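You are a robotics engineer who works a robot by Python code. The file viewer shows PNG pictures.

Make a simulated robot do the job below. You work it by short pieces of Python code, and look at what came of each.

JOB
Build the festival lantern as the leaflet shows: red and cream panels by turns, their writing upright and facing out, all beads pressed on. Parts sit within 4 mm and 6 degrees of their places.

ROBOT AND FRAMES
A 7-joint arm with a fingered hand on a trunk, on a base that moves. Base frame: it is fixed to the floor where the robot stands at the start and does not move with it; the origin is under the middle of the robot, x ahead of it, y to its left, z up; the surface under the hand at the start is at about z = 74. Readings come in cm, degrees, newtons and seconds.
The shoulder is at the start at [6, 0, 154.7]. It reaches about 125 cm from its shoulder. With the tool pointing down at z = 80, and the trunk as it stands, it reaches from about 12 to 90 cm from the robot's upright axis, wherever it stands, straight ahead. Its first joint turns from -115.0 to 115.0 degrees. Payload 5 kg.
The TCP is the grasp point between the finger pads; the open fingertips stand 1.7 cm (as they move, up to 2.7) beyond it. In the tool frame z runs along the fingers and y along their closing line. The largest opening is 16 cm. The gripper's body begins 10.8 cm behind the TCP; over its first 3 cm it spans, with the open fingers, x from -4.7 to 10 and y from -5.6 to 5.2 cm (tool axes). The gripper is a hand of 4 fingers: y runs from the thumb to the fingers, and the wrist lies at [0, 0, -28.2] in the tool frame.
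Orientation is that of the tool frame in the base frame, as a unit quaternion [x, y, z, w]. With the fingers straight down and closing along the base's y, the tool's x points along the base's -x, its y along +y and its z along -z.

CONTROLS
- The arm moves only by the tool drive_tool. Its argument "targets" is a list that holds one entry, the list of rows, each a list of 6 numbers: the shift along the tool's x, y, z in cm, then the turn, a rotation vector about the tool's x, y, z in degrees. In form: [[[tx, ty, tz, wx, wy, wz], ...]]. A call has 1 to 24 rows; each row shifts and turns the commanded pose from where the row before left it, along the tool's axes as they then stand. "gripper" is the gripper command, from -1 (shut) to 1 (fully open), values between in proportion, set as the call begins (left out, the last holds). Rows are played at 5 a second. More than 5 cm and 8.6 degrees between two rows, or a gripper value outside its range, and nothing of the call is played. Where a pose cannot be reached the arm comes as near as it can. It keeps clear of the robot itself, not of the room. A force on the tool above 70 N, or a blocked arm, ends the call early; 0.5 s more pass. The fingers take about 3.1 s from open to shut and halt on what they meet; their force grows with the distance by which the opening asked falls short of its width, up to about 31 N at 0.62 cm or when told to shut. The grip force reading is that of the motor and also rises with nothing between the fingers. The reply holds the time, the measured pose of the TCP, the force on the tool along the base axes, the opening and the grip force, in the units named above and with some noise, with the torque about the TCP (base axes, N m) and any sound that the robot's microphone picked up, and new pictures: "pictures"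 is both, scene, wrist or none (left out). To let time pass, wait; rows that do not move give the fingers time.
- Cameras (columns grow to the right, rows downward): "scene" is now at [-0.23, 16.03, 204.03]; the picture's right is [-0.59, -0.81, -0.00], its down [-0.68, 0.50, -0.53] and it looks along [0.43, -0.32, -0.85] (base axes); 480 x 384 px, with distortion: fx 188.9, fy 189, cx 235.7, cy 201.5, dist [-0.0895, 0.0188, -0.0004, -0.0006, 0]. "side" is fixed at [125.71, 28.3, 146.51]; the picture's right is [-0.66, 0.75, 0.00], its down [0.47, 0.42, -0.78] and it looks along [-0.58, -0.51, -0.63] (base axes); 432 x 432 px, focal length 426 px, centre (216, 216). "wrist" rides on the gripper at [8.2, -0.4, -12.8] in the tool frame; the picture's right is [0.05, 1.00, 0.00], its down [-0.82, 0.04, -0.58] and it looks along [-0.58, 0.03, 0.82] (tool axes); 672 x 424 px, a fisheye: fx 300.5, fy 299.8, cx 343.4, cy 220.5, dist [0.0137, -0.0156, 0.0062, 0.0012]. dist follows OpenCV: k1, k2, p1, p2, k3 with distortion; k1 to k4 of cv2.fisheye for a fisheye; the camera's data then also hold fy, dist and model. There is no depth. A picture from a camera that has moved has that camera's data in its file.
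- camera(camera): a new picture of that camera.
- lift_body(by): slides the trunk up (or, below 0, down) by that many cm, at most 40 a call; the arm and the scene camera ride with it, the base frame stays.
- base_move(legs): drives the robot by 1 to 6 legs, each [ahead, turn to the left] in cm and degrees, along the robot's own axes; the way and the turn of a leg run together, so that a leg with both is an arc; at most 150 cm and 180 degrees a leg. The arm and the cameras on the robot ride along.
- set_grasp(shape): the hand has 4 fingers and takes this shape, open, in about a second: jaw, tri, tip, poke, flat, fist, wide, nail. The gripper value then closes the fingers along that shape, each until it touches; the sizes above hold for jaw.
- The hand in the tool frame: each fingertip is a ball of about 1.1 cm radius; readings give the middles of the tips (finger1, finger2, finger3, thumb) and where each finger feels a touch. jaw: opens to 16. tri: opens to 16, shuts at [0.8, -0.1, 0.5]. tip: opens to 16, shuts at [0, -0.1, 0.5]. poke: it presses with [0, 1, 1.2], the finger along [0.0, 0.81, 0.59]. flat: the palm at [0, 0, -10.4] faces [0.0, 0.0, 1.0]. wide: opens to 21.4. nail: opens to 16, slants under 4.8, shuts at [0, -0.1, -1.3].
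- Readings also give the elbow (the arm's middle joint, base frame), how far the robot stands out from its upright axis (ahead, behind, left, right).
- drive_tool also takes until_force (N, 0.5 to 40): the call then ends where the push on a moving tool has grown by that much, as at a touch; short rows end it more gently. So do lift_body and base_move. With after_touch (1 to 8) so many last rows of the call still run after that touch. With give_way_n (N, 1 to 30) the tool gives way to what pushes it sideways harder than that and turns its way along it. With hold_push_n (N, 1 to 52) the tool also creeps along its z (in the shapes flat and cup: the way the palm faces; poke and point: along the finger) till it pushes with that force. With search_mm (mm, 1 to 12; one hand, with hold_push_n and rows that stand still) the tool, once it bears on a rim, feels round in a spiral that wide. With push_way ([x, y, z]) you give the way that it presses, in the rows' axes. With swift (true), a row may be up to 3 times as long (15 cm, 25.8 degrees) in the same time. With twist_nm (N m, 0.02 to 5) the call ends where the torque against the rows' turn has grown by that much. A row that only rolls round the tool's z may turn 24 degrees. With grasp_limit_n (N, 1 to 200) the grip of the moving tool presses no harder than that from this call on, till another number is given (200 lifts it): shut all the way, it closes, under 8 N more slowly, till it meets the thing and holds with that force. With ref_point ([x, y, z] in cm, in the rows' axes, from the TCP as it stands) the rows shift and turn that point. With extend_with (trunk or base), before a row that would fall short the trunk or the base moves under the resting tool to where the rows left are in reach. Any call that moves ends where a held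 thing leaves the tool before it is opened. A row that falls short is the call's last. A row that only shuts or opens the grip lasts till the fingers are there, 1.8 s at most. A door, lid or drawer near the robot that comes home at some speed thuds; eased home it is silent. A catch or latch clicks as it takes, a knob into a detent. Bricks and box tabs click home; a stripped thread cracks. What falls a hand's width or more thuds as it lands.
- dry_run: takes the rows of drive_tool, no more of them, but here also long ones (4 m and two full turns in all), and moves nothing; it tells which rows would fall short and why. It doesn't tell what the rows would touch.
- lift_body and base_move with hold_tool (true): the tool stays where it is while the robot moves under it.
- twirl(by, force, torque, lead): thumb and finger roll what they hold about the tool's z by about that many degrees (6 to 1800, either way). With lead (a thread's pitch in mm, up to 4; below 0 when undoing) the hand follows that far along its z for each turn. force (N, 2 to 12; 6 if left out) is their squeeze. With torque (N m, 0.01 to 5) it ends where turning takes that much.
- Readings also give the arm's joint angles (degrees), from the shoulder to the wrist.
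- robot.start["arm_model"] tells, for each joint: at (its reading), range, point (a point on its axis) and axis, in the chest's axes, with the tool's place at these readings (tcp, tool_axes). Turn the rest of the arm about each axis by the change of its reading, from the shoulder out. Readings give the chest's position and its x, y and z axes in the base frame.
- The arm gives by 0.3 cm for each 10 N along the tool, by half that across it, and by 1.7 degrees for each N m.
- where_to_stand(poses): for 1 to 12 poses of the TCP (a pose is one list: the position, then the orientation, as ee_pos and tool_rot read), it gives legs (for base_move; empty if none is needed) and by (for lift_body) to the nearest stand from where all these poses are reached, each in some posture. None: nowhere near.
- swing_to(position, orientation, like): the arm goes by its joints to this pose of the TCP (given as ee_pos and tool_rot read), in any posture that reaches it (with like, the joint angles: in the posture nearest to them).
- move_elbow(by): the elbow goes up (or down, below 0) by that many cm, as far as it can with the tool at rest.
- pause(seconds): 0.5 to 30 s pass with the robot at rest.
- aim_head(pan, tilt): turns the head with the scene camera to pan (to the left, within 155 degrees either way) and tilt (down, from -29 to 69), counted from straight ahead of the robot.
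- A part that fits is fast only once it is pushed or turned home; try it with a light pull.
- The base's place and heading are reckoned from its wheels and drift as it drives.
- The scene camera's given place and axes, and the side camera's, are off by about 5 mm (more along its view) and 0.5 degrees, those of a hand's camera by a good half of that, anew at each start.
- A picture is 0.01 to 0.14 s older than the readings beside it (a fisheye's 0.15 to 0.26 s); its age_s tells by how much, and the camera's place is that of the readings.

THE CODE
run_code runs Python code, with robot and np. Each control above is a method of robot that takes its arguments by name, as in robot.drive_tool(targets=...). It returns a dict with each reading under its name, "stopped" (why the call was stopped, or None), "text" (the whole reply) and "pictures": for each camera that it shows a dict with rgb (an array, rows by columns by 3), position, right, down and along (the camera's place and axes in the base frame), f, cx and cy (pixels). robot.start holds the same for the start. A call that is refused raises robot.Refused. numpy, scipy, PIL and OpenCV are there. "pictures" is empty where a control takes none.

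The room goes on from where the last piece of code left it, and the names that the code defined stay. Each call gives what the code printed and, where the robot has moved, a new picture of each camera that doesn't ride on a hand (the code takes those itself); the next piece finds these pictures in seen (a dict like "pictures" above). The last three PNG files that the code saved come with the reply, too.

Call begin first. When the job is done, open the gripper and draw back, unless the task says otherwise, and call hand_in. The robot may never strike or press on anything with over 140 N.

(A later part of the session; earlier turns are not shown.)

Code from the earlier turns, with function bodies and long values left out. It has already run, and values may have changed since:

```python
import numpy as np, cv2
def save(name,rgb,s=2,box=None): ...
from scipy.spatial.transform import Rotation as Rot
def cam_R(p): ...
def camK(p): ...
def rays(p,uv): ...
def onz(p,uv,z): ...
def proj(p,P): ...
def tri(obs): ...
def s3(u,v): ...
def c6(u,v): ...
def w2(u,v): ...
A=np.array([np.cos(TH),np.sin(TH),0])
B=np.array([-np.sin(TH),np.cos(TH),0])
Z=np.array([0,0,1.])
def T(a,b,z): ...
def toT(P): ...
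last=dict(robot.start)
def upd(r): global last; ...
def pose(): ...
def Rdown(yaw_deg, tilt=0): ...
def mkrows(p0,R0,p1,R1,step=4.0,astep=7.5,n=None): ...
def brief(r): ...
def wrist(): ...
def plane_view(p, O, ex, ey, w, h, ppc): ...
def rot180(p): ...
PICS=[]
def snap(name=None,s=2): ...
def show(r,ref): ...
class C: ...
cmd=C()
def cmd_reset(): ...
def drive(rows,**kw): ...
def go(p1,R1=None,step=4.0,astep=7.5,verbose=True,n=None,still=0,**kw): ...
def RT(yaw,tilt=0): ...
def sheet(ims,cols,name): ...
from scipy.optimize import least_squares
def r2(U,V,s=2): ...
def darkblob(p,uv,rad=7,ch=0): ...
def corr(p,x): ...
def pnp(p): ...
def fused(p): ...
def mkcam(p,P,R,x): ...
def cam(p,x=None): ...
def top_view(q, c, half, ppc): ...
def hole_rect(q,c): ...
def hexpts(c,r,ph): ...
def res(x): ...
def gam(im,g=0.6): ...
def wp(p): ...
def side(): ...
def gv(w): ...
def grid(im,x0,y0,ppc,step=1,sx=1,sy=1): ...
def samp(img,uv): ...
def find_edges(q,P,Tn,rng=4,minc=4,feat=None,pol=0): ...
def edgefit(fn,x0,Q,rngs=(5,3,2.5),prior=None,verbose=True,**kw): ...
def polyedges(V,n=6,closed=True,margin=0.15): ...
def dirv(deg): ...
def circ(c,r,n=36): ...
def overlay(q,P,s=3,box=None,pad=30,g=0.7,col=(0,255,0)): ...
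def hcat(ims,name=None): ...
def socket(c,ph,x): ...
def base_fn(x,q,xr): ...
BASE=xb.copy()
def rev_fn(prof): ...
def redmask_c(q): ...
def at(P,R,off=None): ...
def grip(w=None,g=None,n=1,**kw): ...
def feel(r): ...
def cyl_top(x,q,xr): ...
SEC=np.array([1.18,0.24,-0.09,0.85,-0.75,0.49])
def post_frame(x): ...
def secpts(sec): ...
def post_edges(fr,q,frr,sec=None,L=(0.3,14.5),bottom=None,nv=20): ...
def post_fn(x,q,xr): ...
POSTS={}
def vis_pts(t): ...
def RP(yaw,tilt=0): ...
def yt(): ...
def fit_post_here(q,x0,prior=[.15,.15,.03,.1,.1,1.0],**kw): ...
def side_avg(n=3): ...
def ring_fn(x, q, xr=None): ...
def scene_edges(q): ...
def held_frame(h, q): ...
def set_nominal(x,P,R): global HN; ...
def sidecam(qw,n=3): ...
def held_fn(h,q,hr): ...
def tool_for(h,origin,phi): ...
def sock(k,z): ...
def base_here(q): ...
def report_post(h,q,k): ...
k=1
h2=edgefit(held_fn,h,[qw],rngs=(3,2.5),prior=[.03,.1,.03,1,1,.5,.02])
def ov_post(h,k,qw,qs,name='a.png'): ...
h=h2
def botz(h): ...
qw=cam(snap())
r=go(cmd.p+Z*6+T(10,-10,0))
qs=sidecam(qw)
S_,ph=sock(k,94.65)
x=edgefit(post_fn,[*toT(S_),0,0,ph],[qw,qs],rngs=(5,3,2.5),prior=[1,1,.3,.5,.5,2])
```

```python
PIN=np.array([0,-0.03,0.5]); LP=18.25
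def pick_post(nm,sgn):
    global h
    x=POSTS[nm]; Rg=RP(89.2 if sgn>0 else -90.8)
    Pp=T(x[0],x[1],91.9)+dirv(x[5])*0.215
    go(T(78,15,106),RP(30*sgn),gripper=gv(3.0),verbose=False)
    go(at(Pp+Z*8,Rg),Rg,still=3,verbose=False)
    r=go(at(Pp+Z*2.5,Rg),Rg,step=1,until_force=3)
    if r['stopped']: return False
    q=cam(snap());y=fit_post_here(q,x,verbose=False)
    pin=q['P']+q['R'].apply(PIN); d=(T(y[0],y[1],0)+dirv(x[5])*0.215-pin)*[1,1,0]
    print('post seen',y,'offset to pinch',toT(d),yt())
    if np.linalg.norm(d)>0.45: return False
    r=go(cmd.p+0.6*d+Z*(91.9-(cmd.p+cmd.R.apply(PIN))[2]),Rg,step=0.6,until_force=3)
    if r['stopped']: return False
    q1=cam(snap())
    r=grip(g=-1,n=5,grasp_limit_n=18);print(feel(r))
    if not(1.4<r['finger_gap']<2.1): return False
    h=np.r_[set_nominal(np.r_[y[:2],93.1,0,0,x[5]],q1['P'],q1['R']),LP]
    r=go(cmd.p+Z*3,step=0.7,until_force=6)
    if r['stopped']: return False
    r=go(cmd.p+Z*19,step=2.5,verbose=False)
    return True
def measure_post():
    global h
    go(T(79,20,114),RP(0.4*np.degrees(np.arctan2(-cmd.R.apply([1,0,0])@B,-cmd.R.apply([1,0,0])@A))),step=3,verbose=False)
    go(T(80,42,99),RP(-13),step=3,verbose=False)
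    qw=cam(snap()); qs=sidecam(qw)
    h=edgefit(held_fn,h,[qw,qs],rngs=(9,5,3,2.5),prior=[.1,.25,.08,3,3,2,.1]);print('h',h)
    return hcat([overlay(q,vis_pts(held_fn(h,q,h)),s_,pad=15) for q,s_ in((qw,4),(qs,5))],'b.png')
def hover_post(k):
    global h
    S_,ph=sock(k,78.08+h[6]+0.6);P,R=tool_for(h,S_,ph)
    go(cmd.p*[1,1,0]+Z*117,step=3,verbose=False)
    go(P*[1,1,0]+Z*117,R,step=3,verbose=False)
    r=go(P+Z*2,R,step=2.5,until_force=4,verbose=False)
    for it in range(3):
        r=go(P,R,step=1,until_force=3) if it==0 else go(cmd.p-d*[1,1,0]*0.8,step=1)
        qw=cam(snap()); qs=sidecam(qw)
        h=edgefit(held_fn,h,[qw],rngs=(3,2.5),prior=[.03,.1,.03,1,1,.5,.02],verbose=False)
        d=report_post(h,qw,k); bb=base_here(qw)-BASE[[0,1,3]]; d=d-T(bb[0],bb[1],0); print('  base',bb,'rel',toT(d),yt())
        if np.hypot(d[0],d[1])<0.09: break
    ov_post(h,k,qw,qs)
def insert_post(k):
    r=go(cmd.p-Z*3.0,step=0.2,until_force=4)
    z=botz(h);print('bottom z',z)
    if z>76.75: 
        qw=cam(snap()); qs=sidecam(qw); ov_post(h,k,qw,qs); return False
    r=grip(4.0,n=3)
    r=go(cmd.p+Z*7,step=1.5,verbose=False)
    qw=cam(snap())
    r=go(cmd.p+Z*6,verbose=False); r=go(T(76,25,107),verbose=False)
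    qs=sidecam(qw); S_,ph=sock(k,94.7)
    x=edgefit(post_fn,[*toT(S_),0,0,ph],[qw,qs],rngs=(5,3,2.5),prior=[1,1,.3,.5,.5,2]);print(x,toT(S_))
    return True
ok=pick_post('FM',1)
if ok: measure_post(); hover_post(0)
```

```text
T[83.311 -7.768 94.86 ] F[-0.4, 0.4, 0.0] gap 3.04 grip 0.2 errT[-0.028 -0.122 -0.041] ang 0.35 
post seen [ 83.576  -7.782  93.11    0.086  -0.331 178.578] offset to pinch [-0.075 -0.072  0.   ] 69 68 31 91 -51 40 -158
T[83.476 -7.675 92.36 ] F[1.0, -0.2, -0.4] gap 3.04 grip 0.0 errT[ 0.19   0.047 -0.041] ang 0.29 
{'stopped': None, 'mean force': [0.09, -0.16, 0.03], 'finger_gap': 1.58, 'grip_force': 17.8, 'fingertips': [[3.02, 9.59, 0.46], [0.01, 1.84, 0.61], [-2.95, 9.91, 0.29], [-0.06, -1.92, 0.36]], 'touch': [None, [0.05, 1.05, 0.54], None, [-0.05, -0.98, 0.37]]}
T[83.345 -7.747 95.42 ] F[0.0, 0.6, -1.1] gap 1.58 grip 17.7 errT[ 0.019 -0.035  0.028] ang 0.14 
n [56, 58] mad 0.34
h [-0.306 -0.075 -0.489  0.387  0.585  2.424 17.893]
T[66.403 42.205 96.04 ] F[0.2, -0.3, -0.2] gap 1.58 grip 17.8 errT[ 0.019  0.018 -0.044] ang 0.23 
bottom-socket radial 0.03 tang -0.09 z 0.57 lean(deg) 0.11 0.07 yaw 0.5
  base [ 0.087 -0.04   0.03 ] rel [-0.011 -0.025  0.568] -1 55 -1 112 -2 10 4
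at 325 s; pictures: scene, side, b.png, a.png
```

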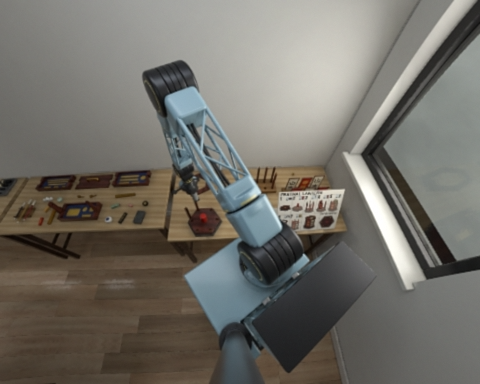

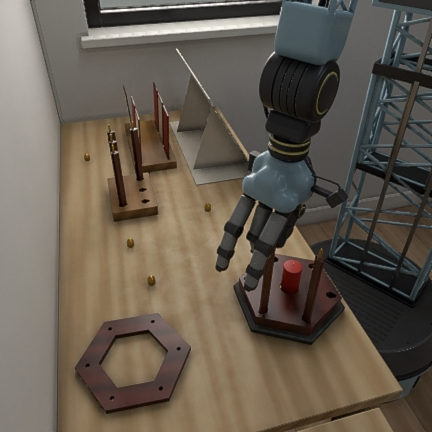

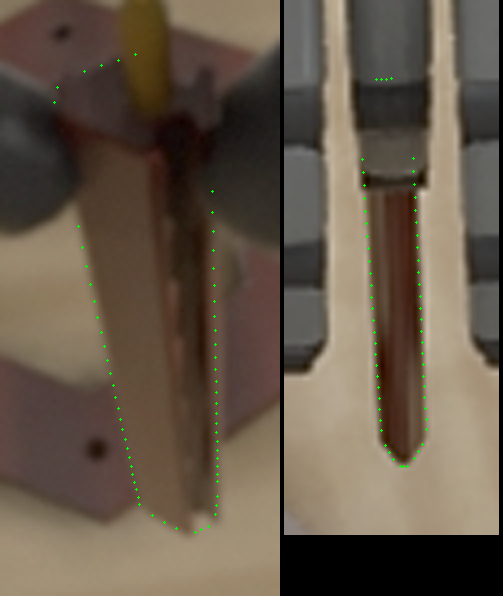

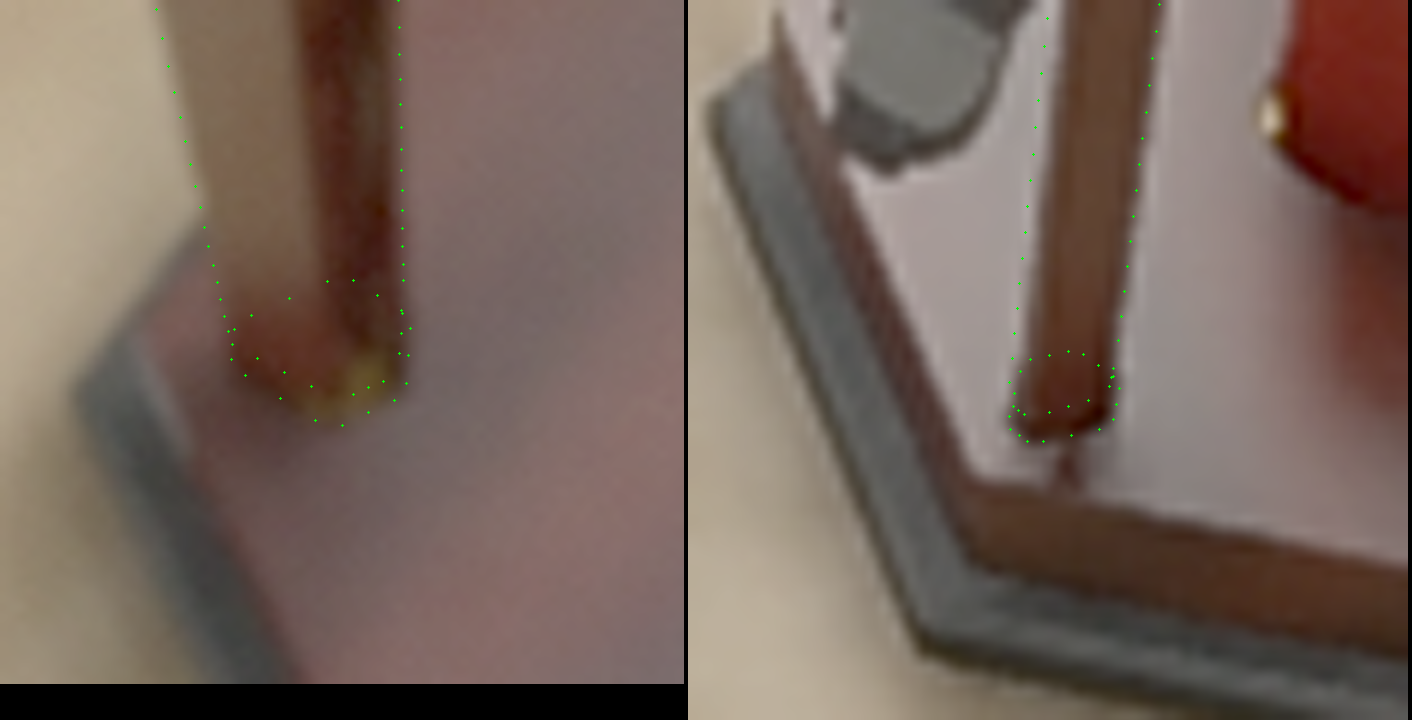

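```python
def insert_post(k):
    r=go(cmd.p*[1,1,0]+Z*93.2,step=0.2,until_force=4)
    z=pose()[0][2];print('tcp z',z)
    if z>94.45: 
        qw=cam(snap()); qs=sidecam(qw); ov_post(h,k,qw,qs); return False
    r=grip(4.0,n=3)
    r=go(cmd.p+Z*7,step=1.5,verbose=False)
    qw=cam(snap())
    r=go(cmd.p+Z*6,verbose=False); r=go(T(76,25,107),verbose=False)
    qs=sidecam(qw); S_,ph=sock(k,94.7)
    x=edgefit(post_fn,[*toT(S_),0,0,ph],[qw,qs],rngs=(5,3,2.5),prior=[1,1,.3,.5,.5,2]);print(x,toT(S_))
    return True
ok=insert_post(0)
if ok: ok=pick_post('BL',1)
if ok: measure_post(); hover_post(2)
```

```text
T[66.398 42.083 94.1  ] F[-0.1, -0.5, 1.0] gap 1.6 grip 18.0 errT[ 0.01  -0.108  0.9  ] ang 0.10 STOP stopped in row 13: the force on the tool changed by as much as was asked; the commanded pose now lies on the row's line, as far along as the tool got
tcp z 94.1
n [42, 47] mad 0.10
[66.513 41.923 94.708 -0.001 -0.025 35.112] [66.452 41.879 94.7  ]
T[89.28  -2.254 94.85 ] F[0.2, -0.7, 0.4] gap 3.03 grip 0.1 errT[-0.119 -0.057 -0.051] ang 0.43 
post seen [ 89.673  -2.297  93.093   0.065  -0.214 179.905] offset to pinch [ 0.109 -0.076  0.   ] 65 73 37 82 -54 47 -154
T[89.294 -2.126 92.58 ] F[-0.1, -0.7, -0.4] gap 3.03 grip 0.0 errT[-0.143  0.129  0.179] ang 0.43 
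{'stopped': None, 'mean force': [0.02, 0.11, 0.03], 'finger_gap': 1.74, 'grip_force': 18.5, 'fingertips': [[2.98, 9.9, 0.31], [0.03, 1.76, 0.46], [-3.03, 10.0, 0.28], [-0.01, -2.1, 0.34]], 'touch': [None, [0.0, 0.94, 0.5], None, [0.04, -0.96, 0.39]]}
T[89.315 -2.29  95.49 ] F[-0.4, -0.2, 0.1] gap 1.74 grip 17.7 errT[-0.094 -0.059  0.055] ang 0.43 
n [52, 60] mad 0.26
h [-0.065 -0.175 -0.646  0.317  0.601 -7.812 18.194]
T[51.281 42.315 96.17 ] F[0.9, -0.2, -0.1] gap 1.78 grip 18.0 errT[-0.264  0.131 -0.068] ang 0.43 
bottom-socket radial -0.13 tang -0.11 z 0.56 lean(deg) 0.67 0.46 yaw -0.3
  base [-0.04  -0.028  0.019] rel [0.202 0.055 0.559] -1 52 7 126 -50 3 -53
T[51.243 42.208 96.23 ] F[0.4, 0.0, 0.2] gap 1.78 grip 17.9 errT[-0.077  0.035  0.008] ang 0.49 
bottom-socket radial -0.04 tang -0.25 z 0.64 lean(deg) 0.73 1.19 yaw -0.2
  base [-0.056  0.056  0.021] rel [0.222 0.14  0.643] -1 52 7 127 -50 3 -53
T[51.175 41.998 96.15 ] F[-0.2, 0.7, -1.2] gap 1.78 grip 18.6 errT[ 0.048 -0.069 -0.073] ang 0.49 
bottom-socket radial 0.02 tang 0.12 z 0.59 lean(deg) 0.66 0.31 yaw -0.1
  base [-0.004  0.066  0.087] rel [-0.076 -0.157  0.594] -2 52 6 127 -50 2 -53
at 371 s; pictures: scene, side, b.png, a.png
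```

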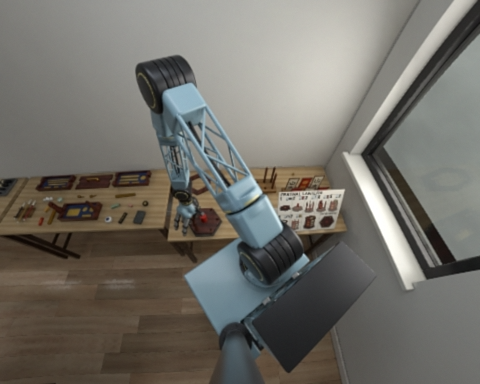

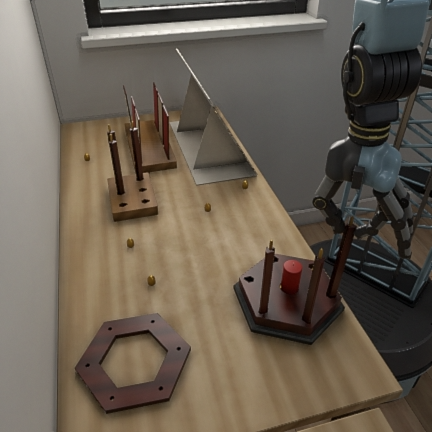

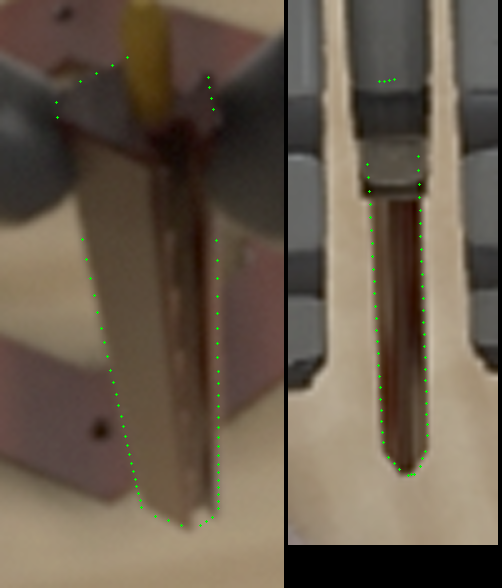

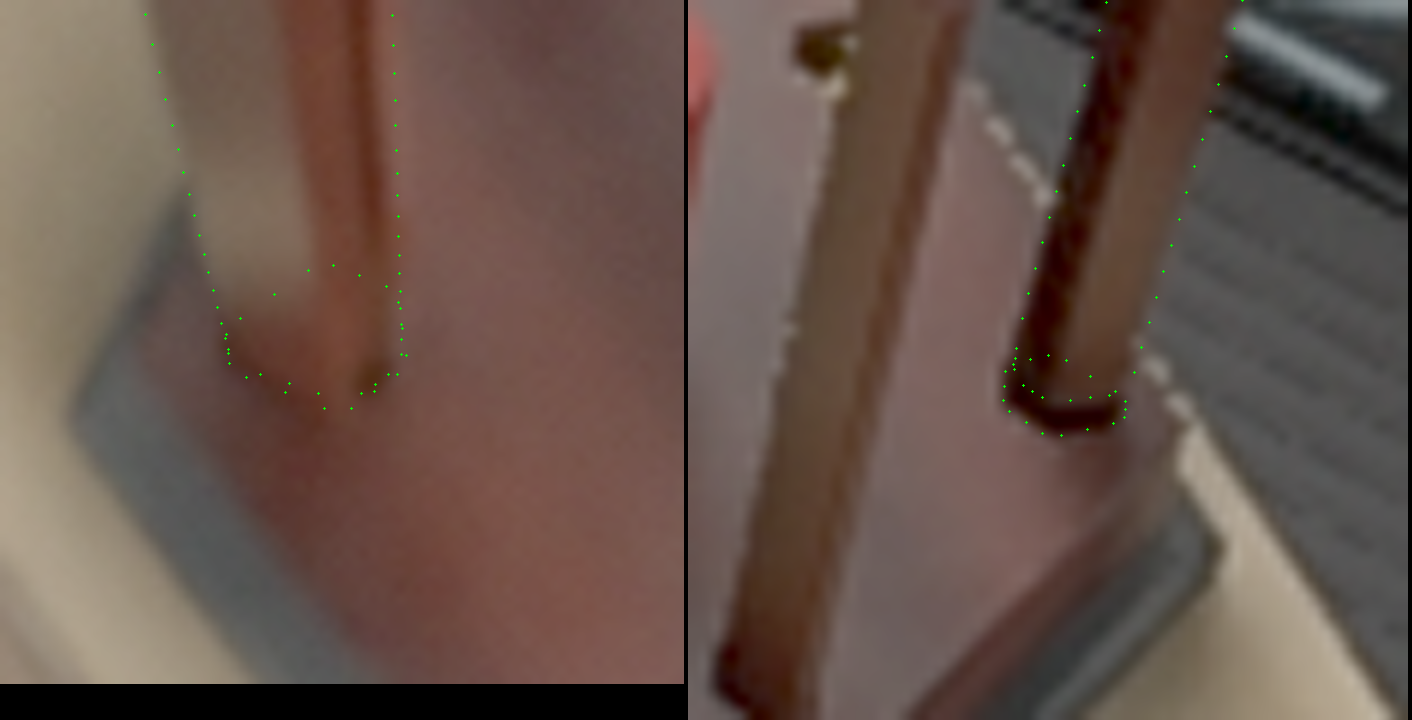

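```python
def held_fn(h,q,hr):
    fr=held_frame(h,q); frr=held_frame(hr,q)
    P,Tn,vis=post_edges(fr,q,frr,L=(3.0,h[6]-0.5),bottom=h[6],nv=24)
    if q.get('side'):
        vis=vis.copy(); vis[48:62]=False; return P,Tn,vis
    top,u,v,ax=fr; s=secpts(SEC); V=top+s[:,:1]*u+s[:,1:]*v
    near=2 if (q['position']-frr[0])@frr[2]>0 else 5
    t=np.linspace(1,h[6]-1,30); P2=V[near]-t[:,None]*ax; T2=np.tile(ax,(30,1))
    P3,T3,_=polyedges(V[[1,2]] if near==2 else V[[5,0]],6,False,0.2)
    return np.vstack([P,P2,P3]),np.vstack([Tn,T2,T3]),np.r_[vis,np.ones(36,bool)]
print(h)
qw=cam(PICS[-1]); ims=[]
for yaw0 in (h[5],0):
    h_=h.copy();h_[5]=yaw0
    hh=edgefit(held_fn,h_,[qw],rngs=(3,2.5,2.5),prior=[.1,.1,.05,1,1,10,.02]);print(hh)
    top,u,v,ax=held_frame(hh,qw); s_=secpts(SEC); V=top+s_[:,:1]*u+s_[:,1:]*v
    ims.append(overlay(qw,np.vstack([vis_pts(held_fn(hh,qw,hh)),polyedges(V,6,margin=0)[0]]),7,pad=15,g=.55))
hcat(ims,'a.png');
```

```text
[-0.106 -0.166 -0.646  0.994  0.568 -7.967 18.196]
n [85] mad 0.15
[-1.019  0.034  0.835  1.739  1.747  1.491 18.197]
n [86] mad 0.18
[-0.978  0.034  0.784  1.726  1.583  1.407 18.197]
at 371 s; pictures: a.png
```

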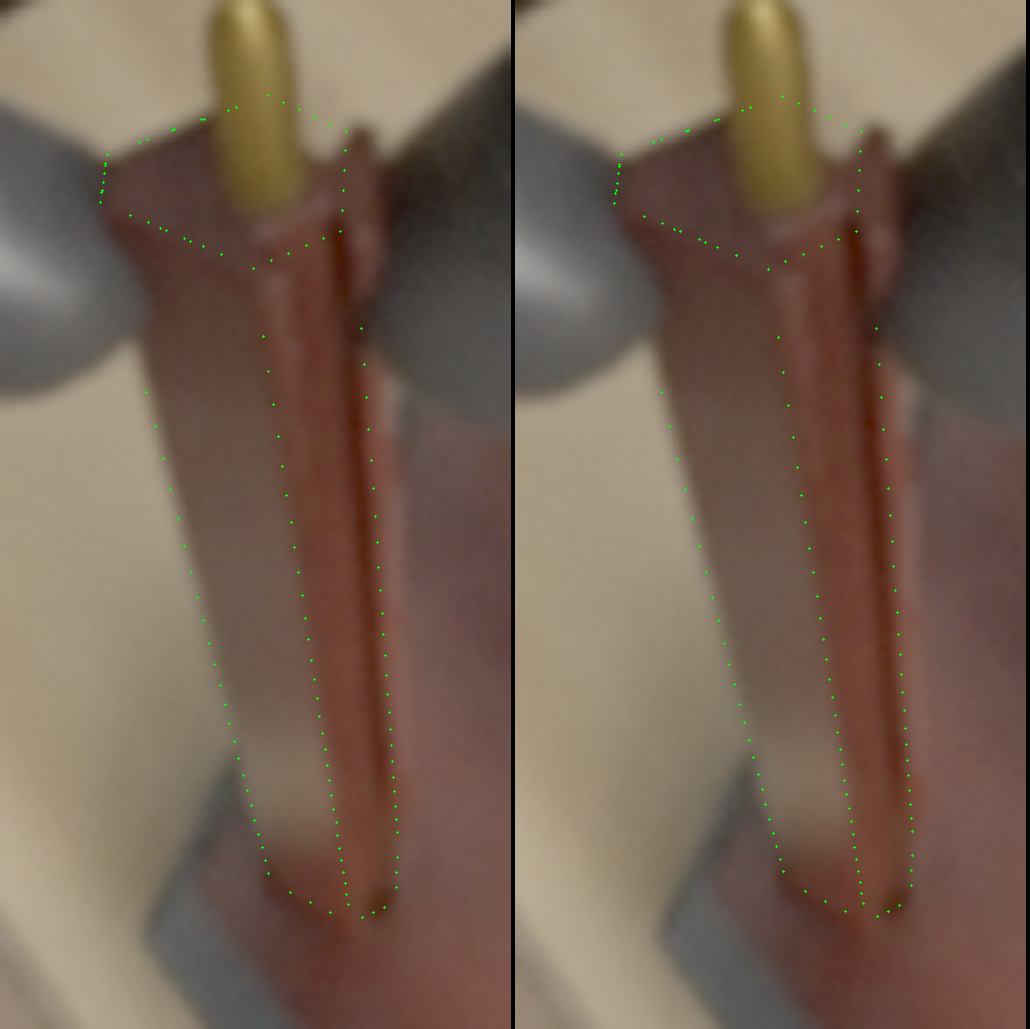

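```python
def edgefit(fn,x0,Q,rngs=(5,3,2.5),prior=None,verbose=True,sig=0.6,**kw):
    x=np.array(x0,float);x00=x.copy()
    for rg in rngs:
        D=[];xr=x.copy(); fs=0.6 if rg<4 else rg/3
        for q in Q:
            P,Tn,vis=fn(x,q,xr); e,nr,ok=find_edges(q,P,Tn,rg,**kw); D.append((e,nr,ok&vis))
        dat=lambda y:np.concatenate([((proj(q,fn(y,q,xr)[0])-e)*nr).sum(1)[ok] for q,(e,nr,ok) in zip(Q,D)])
        def res(y):
            d=dat(y); d=np.sign(d)*fs*np.sqrt(np.log1p((d/fs)**2))/(sig*2.5)
            return d if prior is None else np.r_[d,(y-x00)/np.array(prior)]
        s=least_squares(res,x); x=s.x
    if verbose: print('n',[int(d[2].sum()) for d in D],'mad %.2f'%np.median(abs(dat(x))))
    edgefit.D=D; edgefit.s=s
    return x
def measure_post():
    global h
    go(cmd.p*[1,1,0]+Z*117,step=3,verbose=False)
    go(T(76,24,117),RP(-10),step=3,verbose=False)
    go(T(76,24,99),RP(-10),step=3,verbose=False)
    qw=cam(snap()); qs=sidecam(qw)
    h0=h.copy();h0[5]=0;h0[6]=18.1
    h=edgefit(held_fn,h0,[qw,qs],rngs=(9,5,3,2.5),prior=[.08,.25,.08,3,3,2,.1]);print('h',h,'bottom in tool',qw['R'].inv().apply(held_frame(h,qw)[0]-held_frame(h,qw)[3]*h[6]-qw['P']))
    return hcat([overlay(q,vis_pts(held_fn(h,q,h)),s_,pad=15) for q,s_ in((qw,5),(qs,6))],'b.png')
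def hover_post(k):
    global h
    S_,ph=sock(k,78.08+h[6]+0.6);P,R=tool_for(h,S_,ph)
    go(cmd.p*[1,1,0]+Z*117,step=3,verbose=False)
    go(P*[1,1,0]+Z*117,R,step=3,verbose=False)
    r=go(P+Z*2,R,step=2.5,until_force=4,verbose=False)
    hm=h.copy()
    for it in range(3):
        r=go(P,R,step=1,until_force=3) if it==0 else go(cmd.p-d*[1,1,0]*0.7,step=1)
        qw=cam(snap()); qs=sidecam(qw)
        h=edgefit(held_fn,hm,[qw],rngs=(3,2.5),prior=[.01,.03,.01,.3,.15,.2,.01],verbose=False); print('  dh',h-hm)
        d=report_post(h,qw,k); bb=base_here(qw)-BASE[[0,1,3]]; d=d-T(bb[0],bb[1],0); print('  base',bb,'rel',toT(d),yt())
        if np.hypot(d[0],d[1])<0.09: break
    ov_post(h,k,qw,qs)
measure_post(); hover_post(2)
```

```text
n [78, 56] mad 0.32
h [-0.083 -0.196 -0.636  1.024  0.349 -2.381 18.122] bottom in tool [-0.029 -1.423 17.445]
T[51.581 42.068 96.03 ] F[-0.2, 0.5, -0.6] gap 1.78 grip 18.4 errT[ 0.077 -0.097 -0.151] ang 0.53 
  dh [-0.     0.018  0.    -0.209  0.002  0.016  0.   ]
bottom-socket radial -0.05 tang -0.09 z 0.53 lean(deg) -0.31 0.25 yaw -0.3
  base [0.032 0.012 0.103] rel [0.061 0.036 0.53 ] 2 53 10 126 -53 5 -57
at 393 s; pictures: scene, side, b.png, a.png
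```

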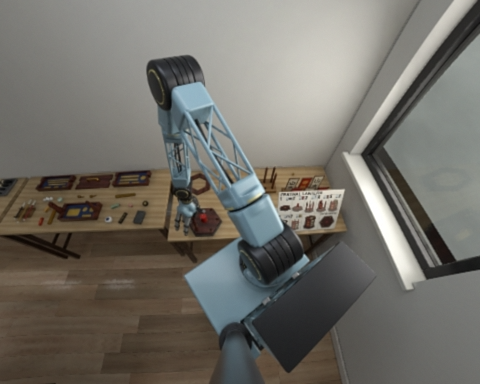

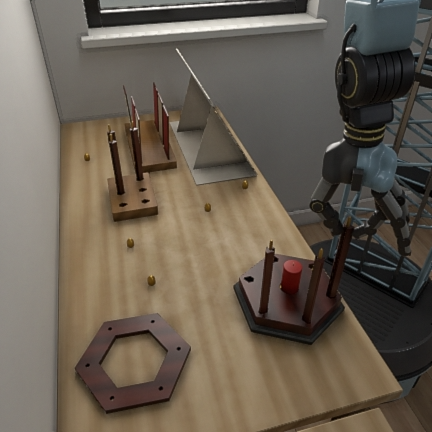

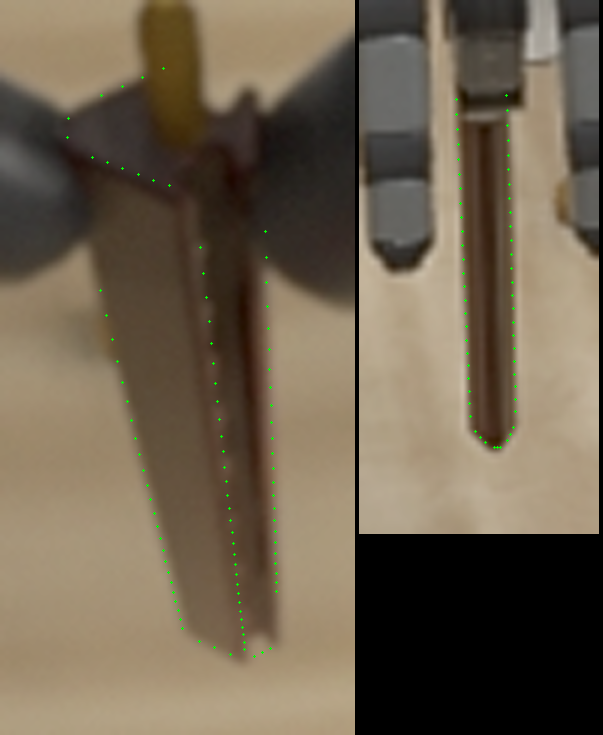

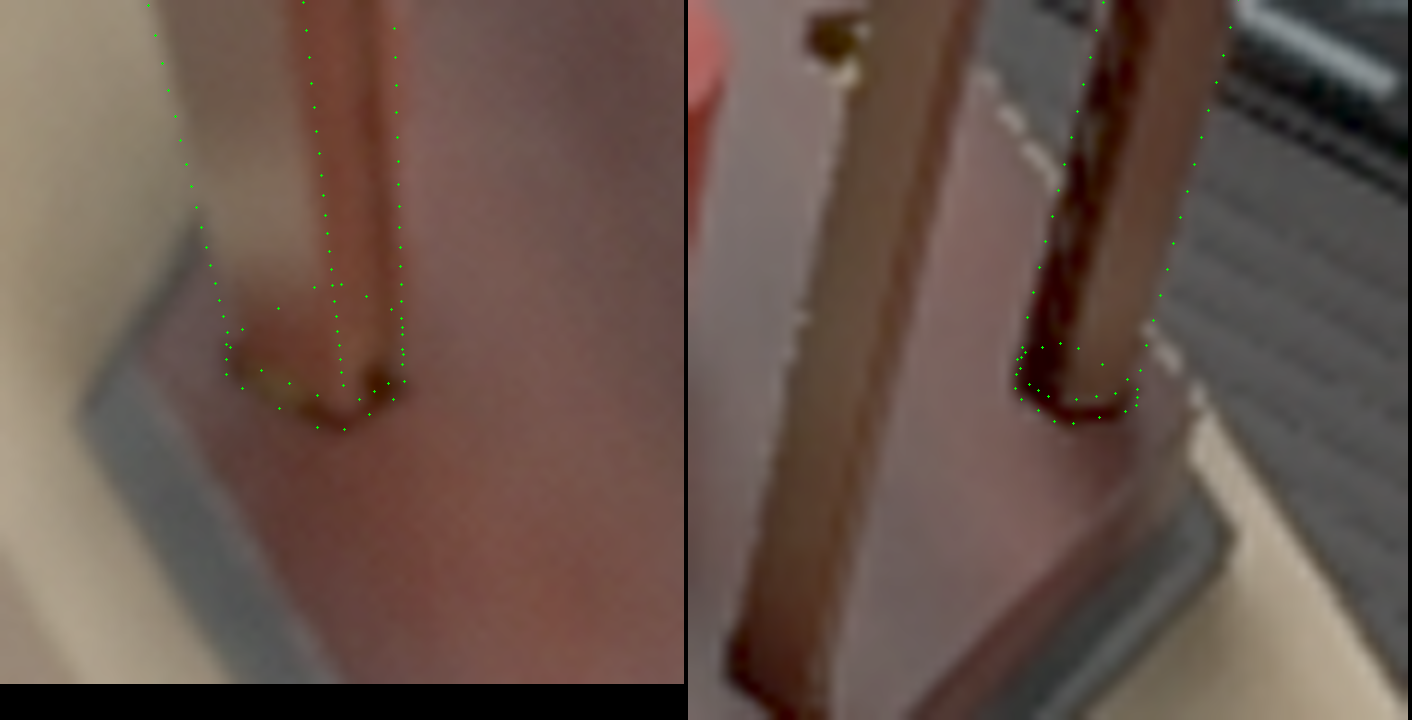

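```python
ok=insert_post(2)
if ok: ok=pick_post('BM',-1)
if ok: measure_post(); hover_post(3)
```

```text
T[51.48  42.004 95.95 ] F[-0.2, -0.1, 2.9] gap 1.77 grip 17.9 errT[-0.043 -0.138  2.75 ] ang 0.35 STOP stopped in row 4: the force on the tool changed by as much as was asked; the commanded pose now lies on the row's line, as far along as the tool got
tcp z 95.95
at 394 s; pictures: scene, side, a.png
```

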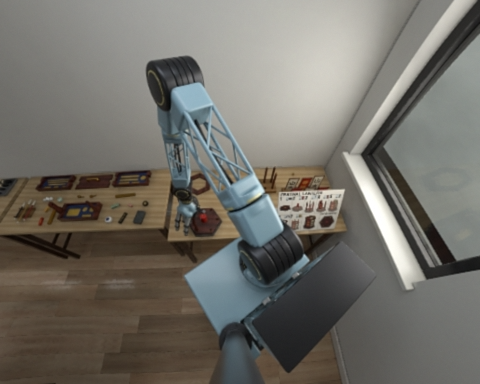

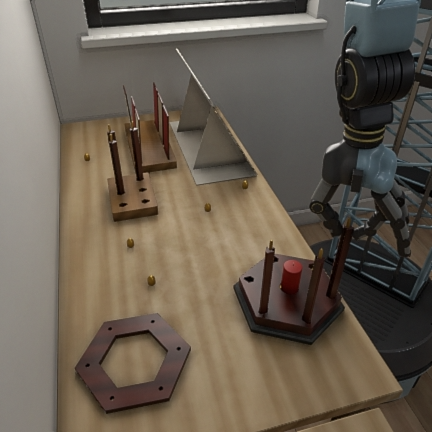

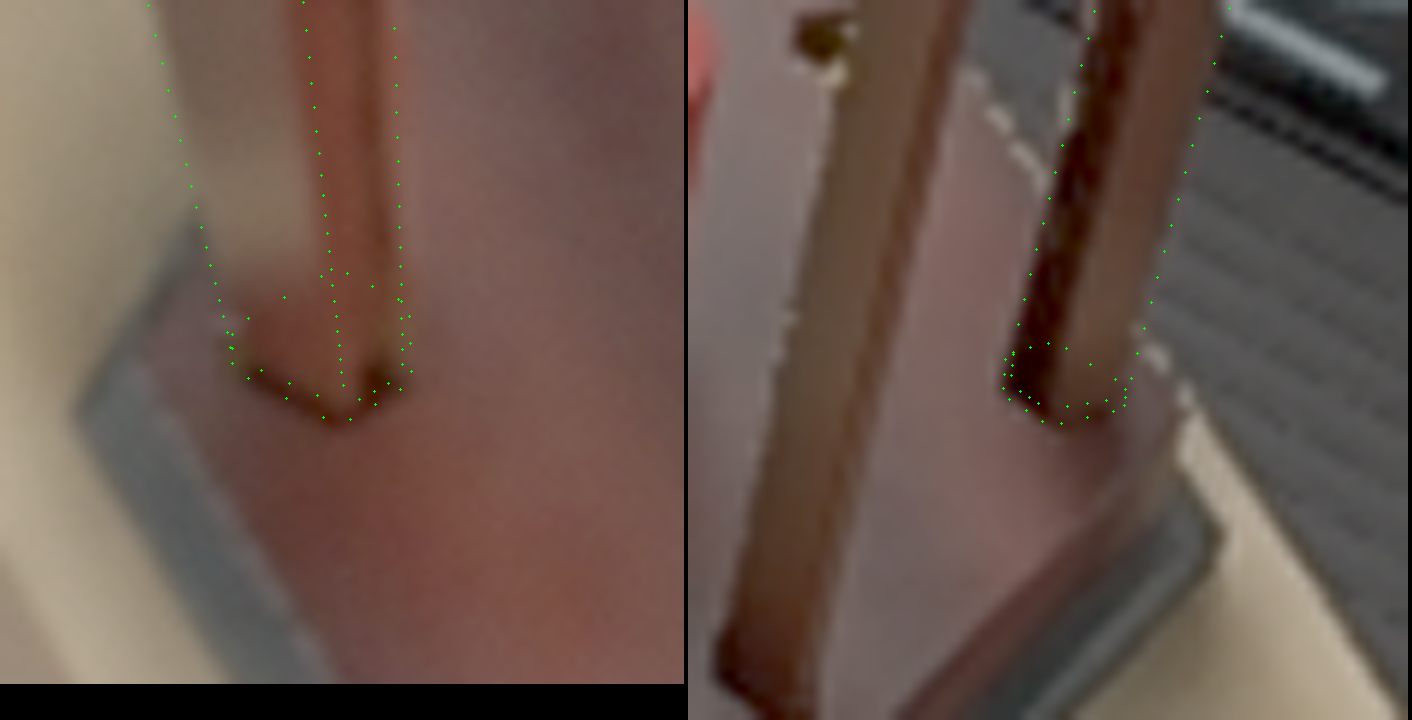

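```python
r=go(cmd.p+Z*0.35,step=0.35)
r=go(cmd.p+cmd.R.apply([0.1,0,0])*[1,1,0])
qw=cam(snap()); qs=sidecam(qw); ov_post(h,2,qw,qs,'b.png')
ok=insert_post(2)
```

```text
T[51.654 42.103 96.25 ] F[0.6, 0.5, -0.9] gap 1.77 grip 17.8 errT[ 0.174  0.099 -0.05 ] ang 0.35 
T[51.457 42.096 96.16 ] F[-1.2, 0.9, 0.1] gap 1.77 grip 17.7 errT[-0.074  0.115 -0.109] ang 0.26 
T[51.56  42.102 95.88 ] F[0.2, -0.4, 0.6] gap 1.77 grip 17.5 errT[0.057 0.077 2.68 ] ang 0.26 STOP stopped in row 4: the force on the tool changed by as much as was asked; the commanded pose now lies on the row's line, as far along as the tool got
tcp z 95.88
at 398 s; pictures: scene, side, b.png, a.png
```

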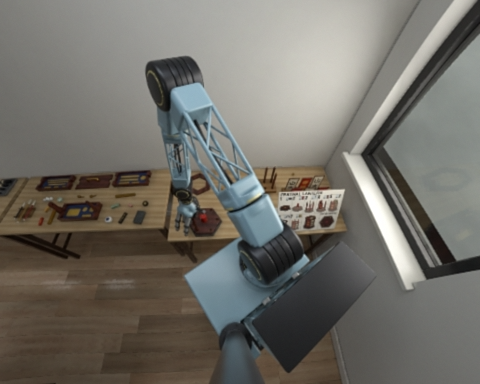

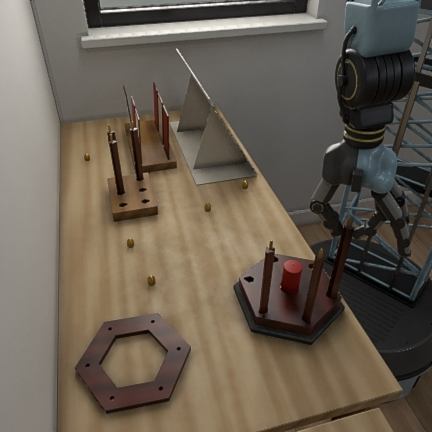

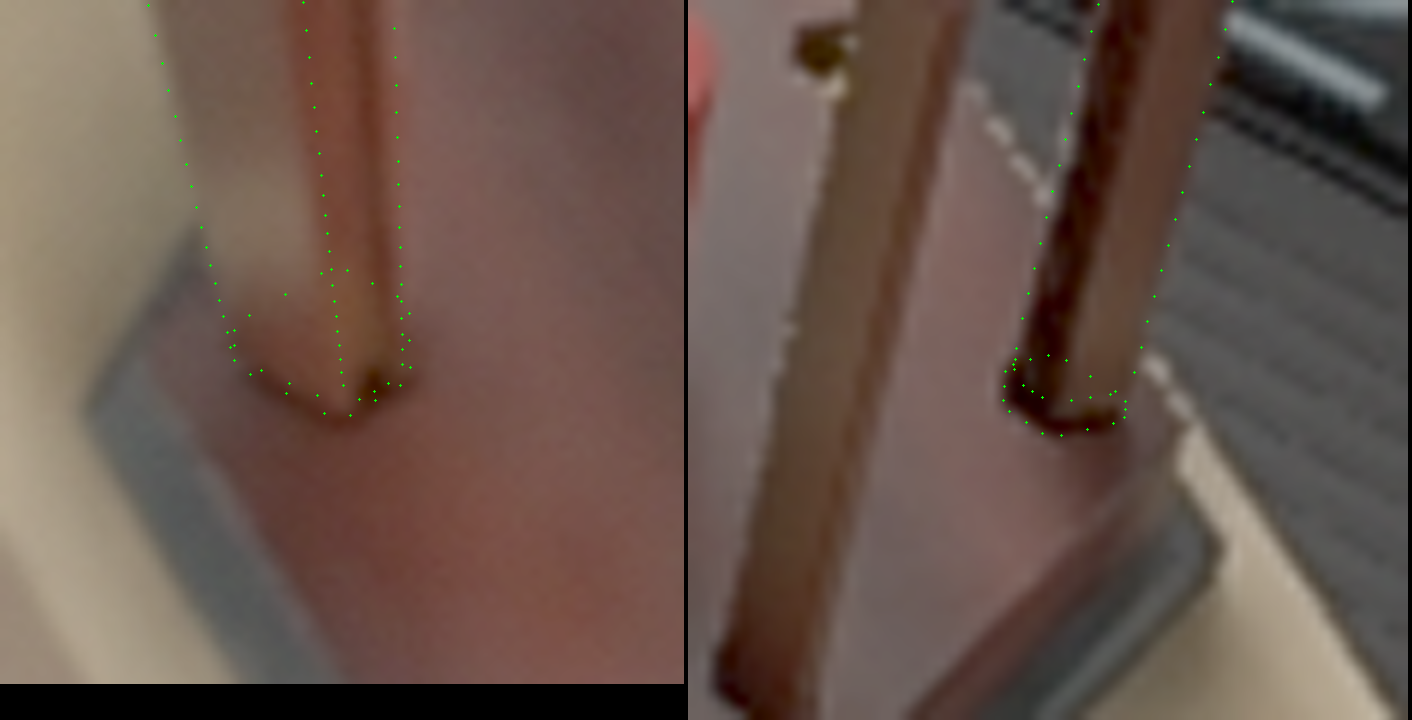

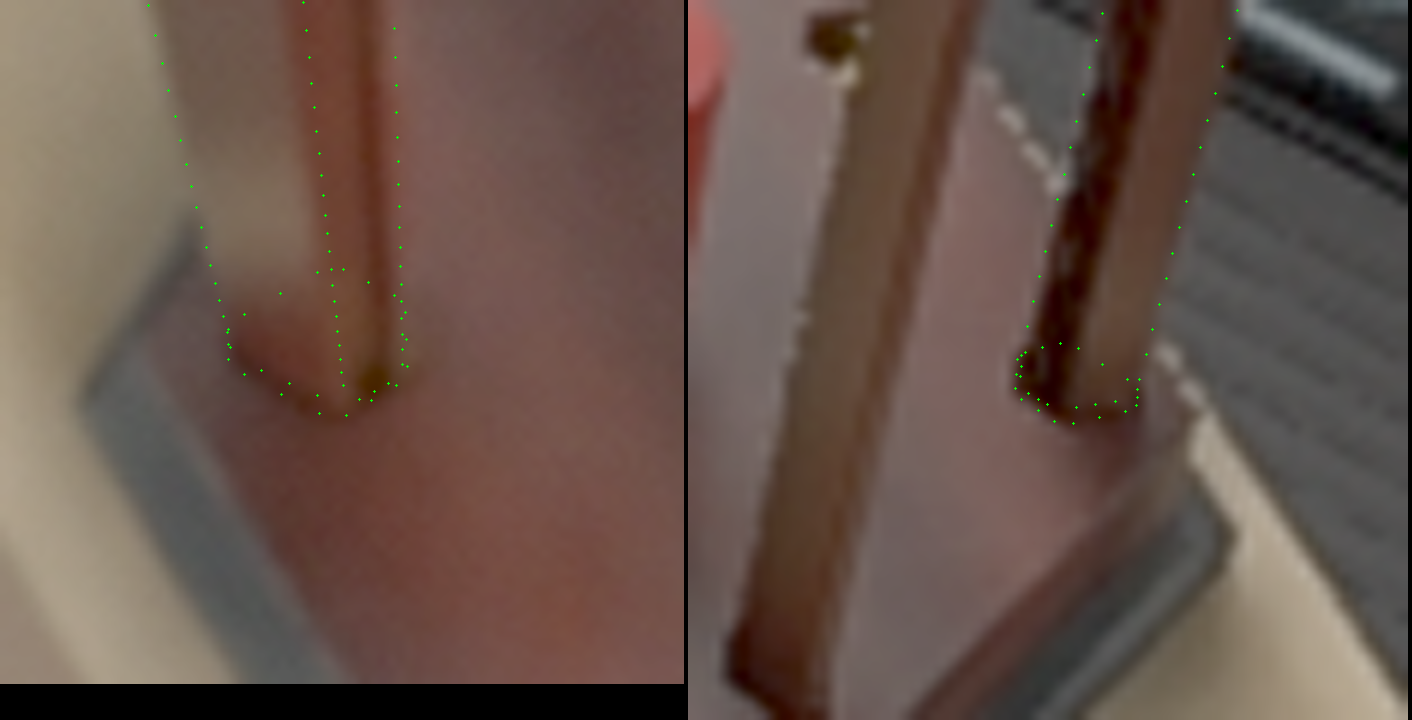

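```python
r=go(cmd.p+Z*0.35+dirv(329)*0.11)
ok=insert_post(2)
```

```text
T[51.502 42.006 96.22 ] F[-0.3, -0.7, -0.4] gap 1.76 grip 17.5 errT[-0.152 -0.039 -0.01 ] ang 0.37 
T[51.575 42.005 95.93 ] F[-0.2, 0.0, 0.7] gap 1.77 grip 17.9 errT[ 0.013 -0.017  2.73 ] ang 0.26 STOP stopped in row 4: the force on the tool changed by as much as was asked; the commanded pose now lies on the row's line, as far along as the tool got
tcp z 95.93
at 400 s; pictures: scene, side, a.png
```

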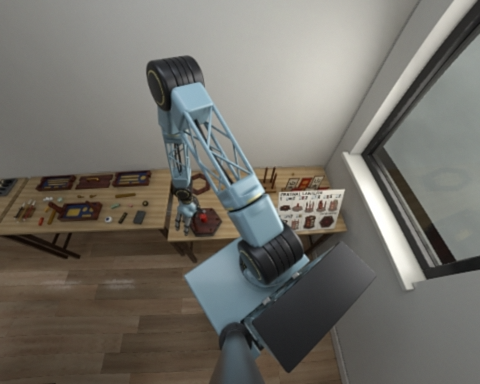

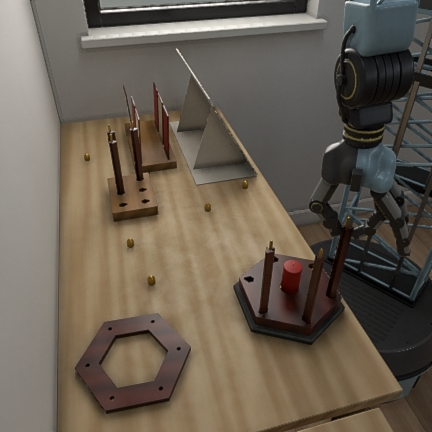

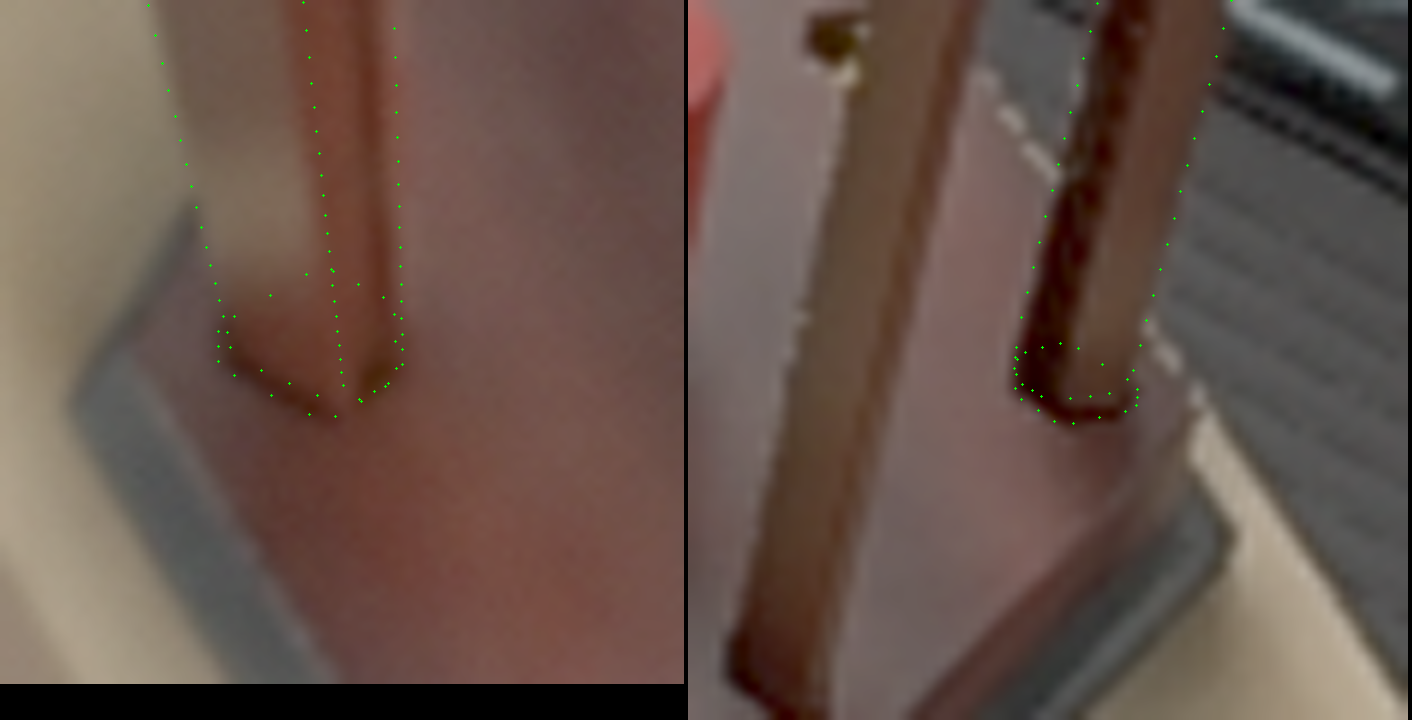

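```python
idx=[i for i,p in enumerate(PICS) if 1.4<p['gap']<1.9 and p['ee'][2]>93]
print([(i,toT(PICS[i]['ee']).round(1).tolist()) for i in idx])
def toolview(p,x0=0.0,y=(-2.5,2),z=(-3,5),ppc=70):
    q=cam(p); R=q['R']; return plane_view(q,q['P']+R.apply([x0,y[1],z[0]]),R.apply([0,-1,0]),R.apply([0,0,1]),y[1]-y[0],z[1]-z[0],ppc)
sel=[i for i in idx if 97<PICS[i]['ee'][2]<100 and toT(PICS[i]['ee'])[1]>10]
print(sel)
hcat([cv2.resize(gam(rot180(PICS[i])[170:270,305:365],.55),None,fx=7,fy=7,interpolation=cv2.INTER_CUBIC) for i in sel],'a.png');
```

```text
[(40, [71.7, 50.1, 112.2]), (41, [71.7, 50.1, 112.2]), (42, [71.7, 50.1, 112.2]), (59, [83.4, -2.2, 97.3]), (60, [75.8, 42.1, 98.0]), (61, [59.1, 46.3, 96.2]), (62, [59.1, 46.4, 94.0]), (66, [80.3, 42.0, 98.9]), (67, [66.4, 42.2, 96.1]), (71, [80.0, 42.1, 98.8]), (72, [51.3, 42.1, 96.2]), (73, [51.2, 42.2, 96.2]), (74, [51.2, 42.0, 96.2]), (75, [75.9, 24.0, 99.1]), (76, [51.6, 42.1, 96.1]), (77, [51.5, 42.0, 96.0]), (78, [51.5, 42.1, 96.2]), (79, [51.6, 42.1, 95.9]), (80, [51.6, 42.0, 95.9])]
[60, 66, 71, 75]
at 400 s; pictures: a.png
```

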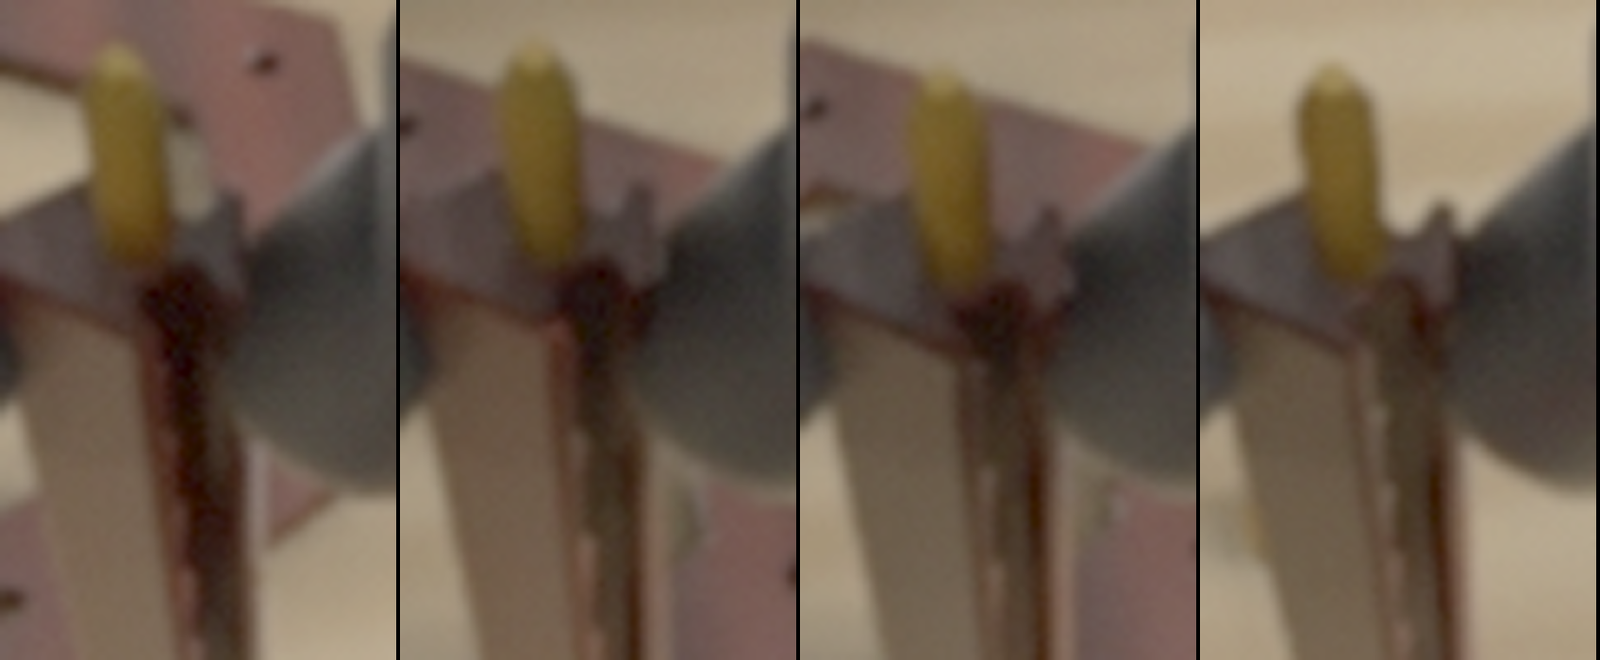

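```python
def turn_about(pt,deg):
    Rz=Rot.from_euler('z',deg,degrees=True); return pt+Rz.apply(cmd.p-pt),Rz*cmd.R
def hop_search(c,R,zrim,zend,offs,f=4,lift=0.3):
    for o in offs:
        go((cmd.p*[1,1,0])+Z*(zrim+lift),verbose=False,step=0.5)
        go((c+o)*[1,1,0]+Z*(zrim+lift),R,verbose=False)
        r=drive(mkrows(cmd.p,cmd.R,cmd.p*[1,1,0]+Z*zend,cmd.R,0.2),until_force=f)
        print('try',toT(o)[:2],toT(pose()[0]),r['wrist_force'])
        if pose()[0][2]<zrim-0.5: return True
    return False
r=go(cmd.p+Z*0.35)
foot=cmd.p+cmd.R.apply([-0.03,-1.36,17.7])
P,R=turn_about(foot,+2.9)   # tool z is down, so a -2.4 turn in the tool was met by -2.4 about world z
print((tool_for(np.r_[h[:5],0.5,h[6]],foot,149.15)[1].inv()*R).magnitude()*57.3)
c=P+dirv(149)*0.055
offs=[dirv(149)*a+dirv(239)*b for a,b in [(0,0),(0,0.07),(0,-0.07),(0.06,0),(-0.06,0),(0,0.14),(0,-0.14)]]
ok=hop_search(c,R,95.9,93.2,offs)
qw=cam(snap()); qs=sidecam(qw); ov_post(h,2,qw,qs)
```

```text
T[51.695 42.058 96.19 ] F[-0.8, -0.9, 0.4] gap 1.76 grip 18.3 errT[ 0.12   0.053 -0.09 ] ang 0.35 
0.2735034415278191
try [0. 0.] [51.457 41.965 95.91 ] [0.7, 0.7, 2.0]
try [-0.036 -0.06 ] [51.678 41.881 95.94 ] [-0.2, -0.2, 2.3]
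try [0.036 0.06 ] [51.673 42.222 95.94 ] [-0.2, -0.6, 1.8]
try [-0.051  0.031] [51.52  42.219 94.14 ] [0.3, 0.3, 0.2]
at 412 s; pictures: scene, side, a.png
```

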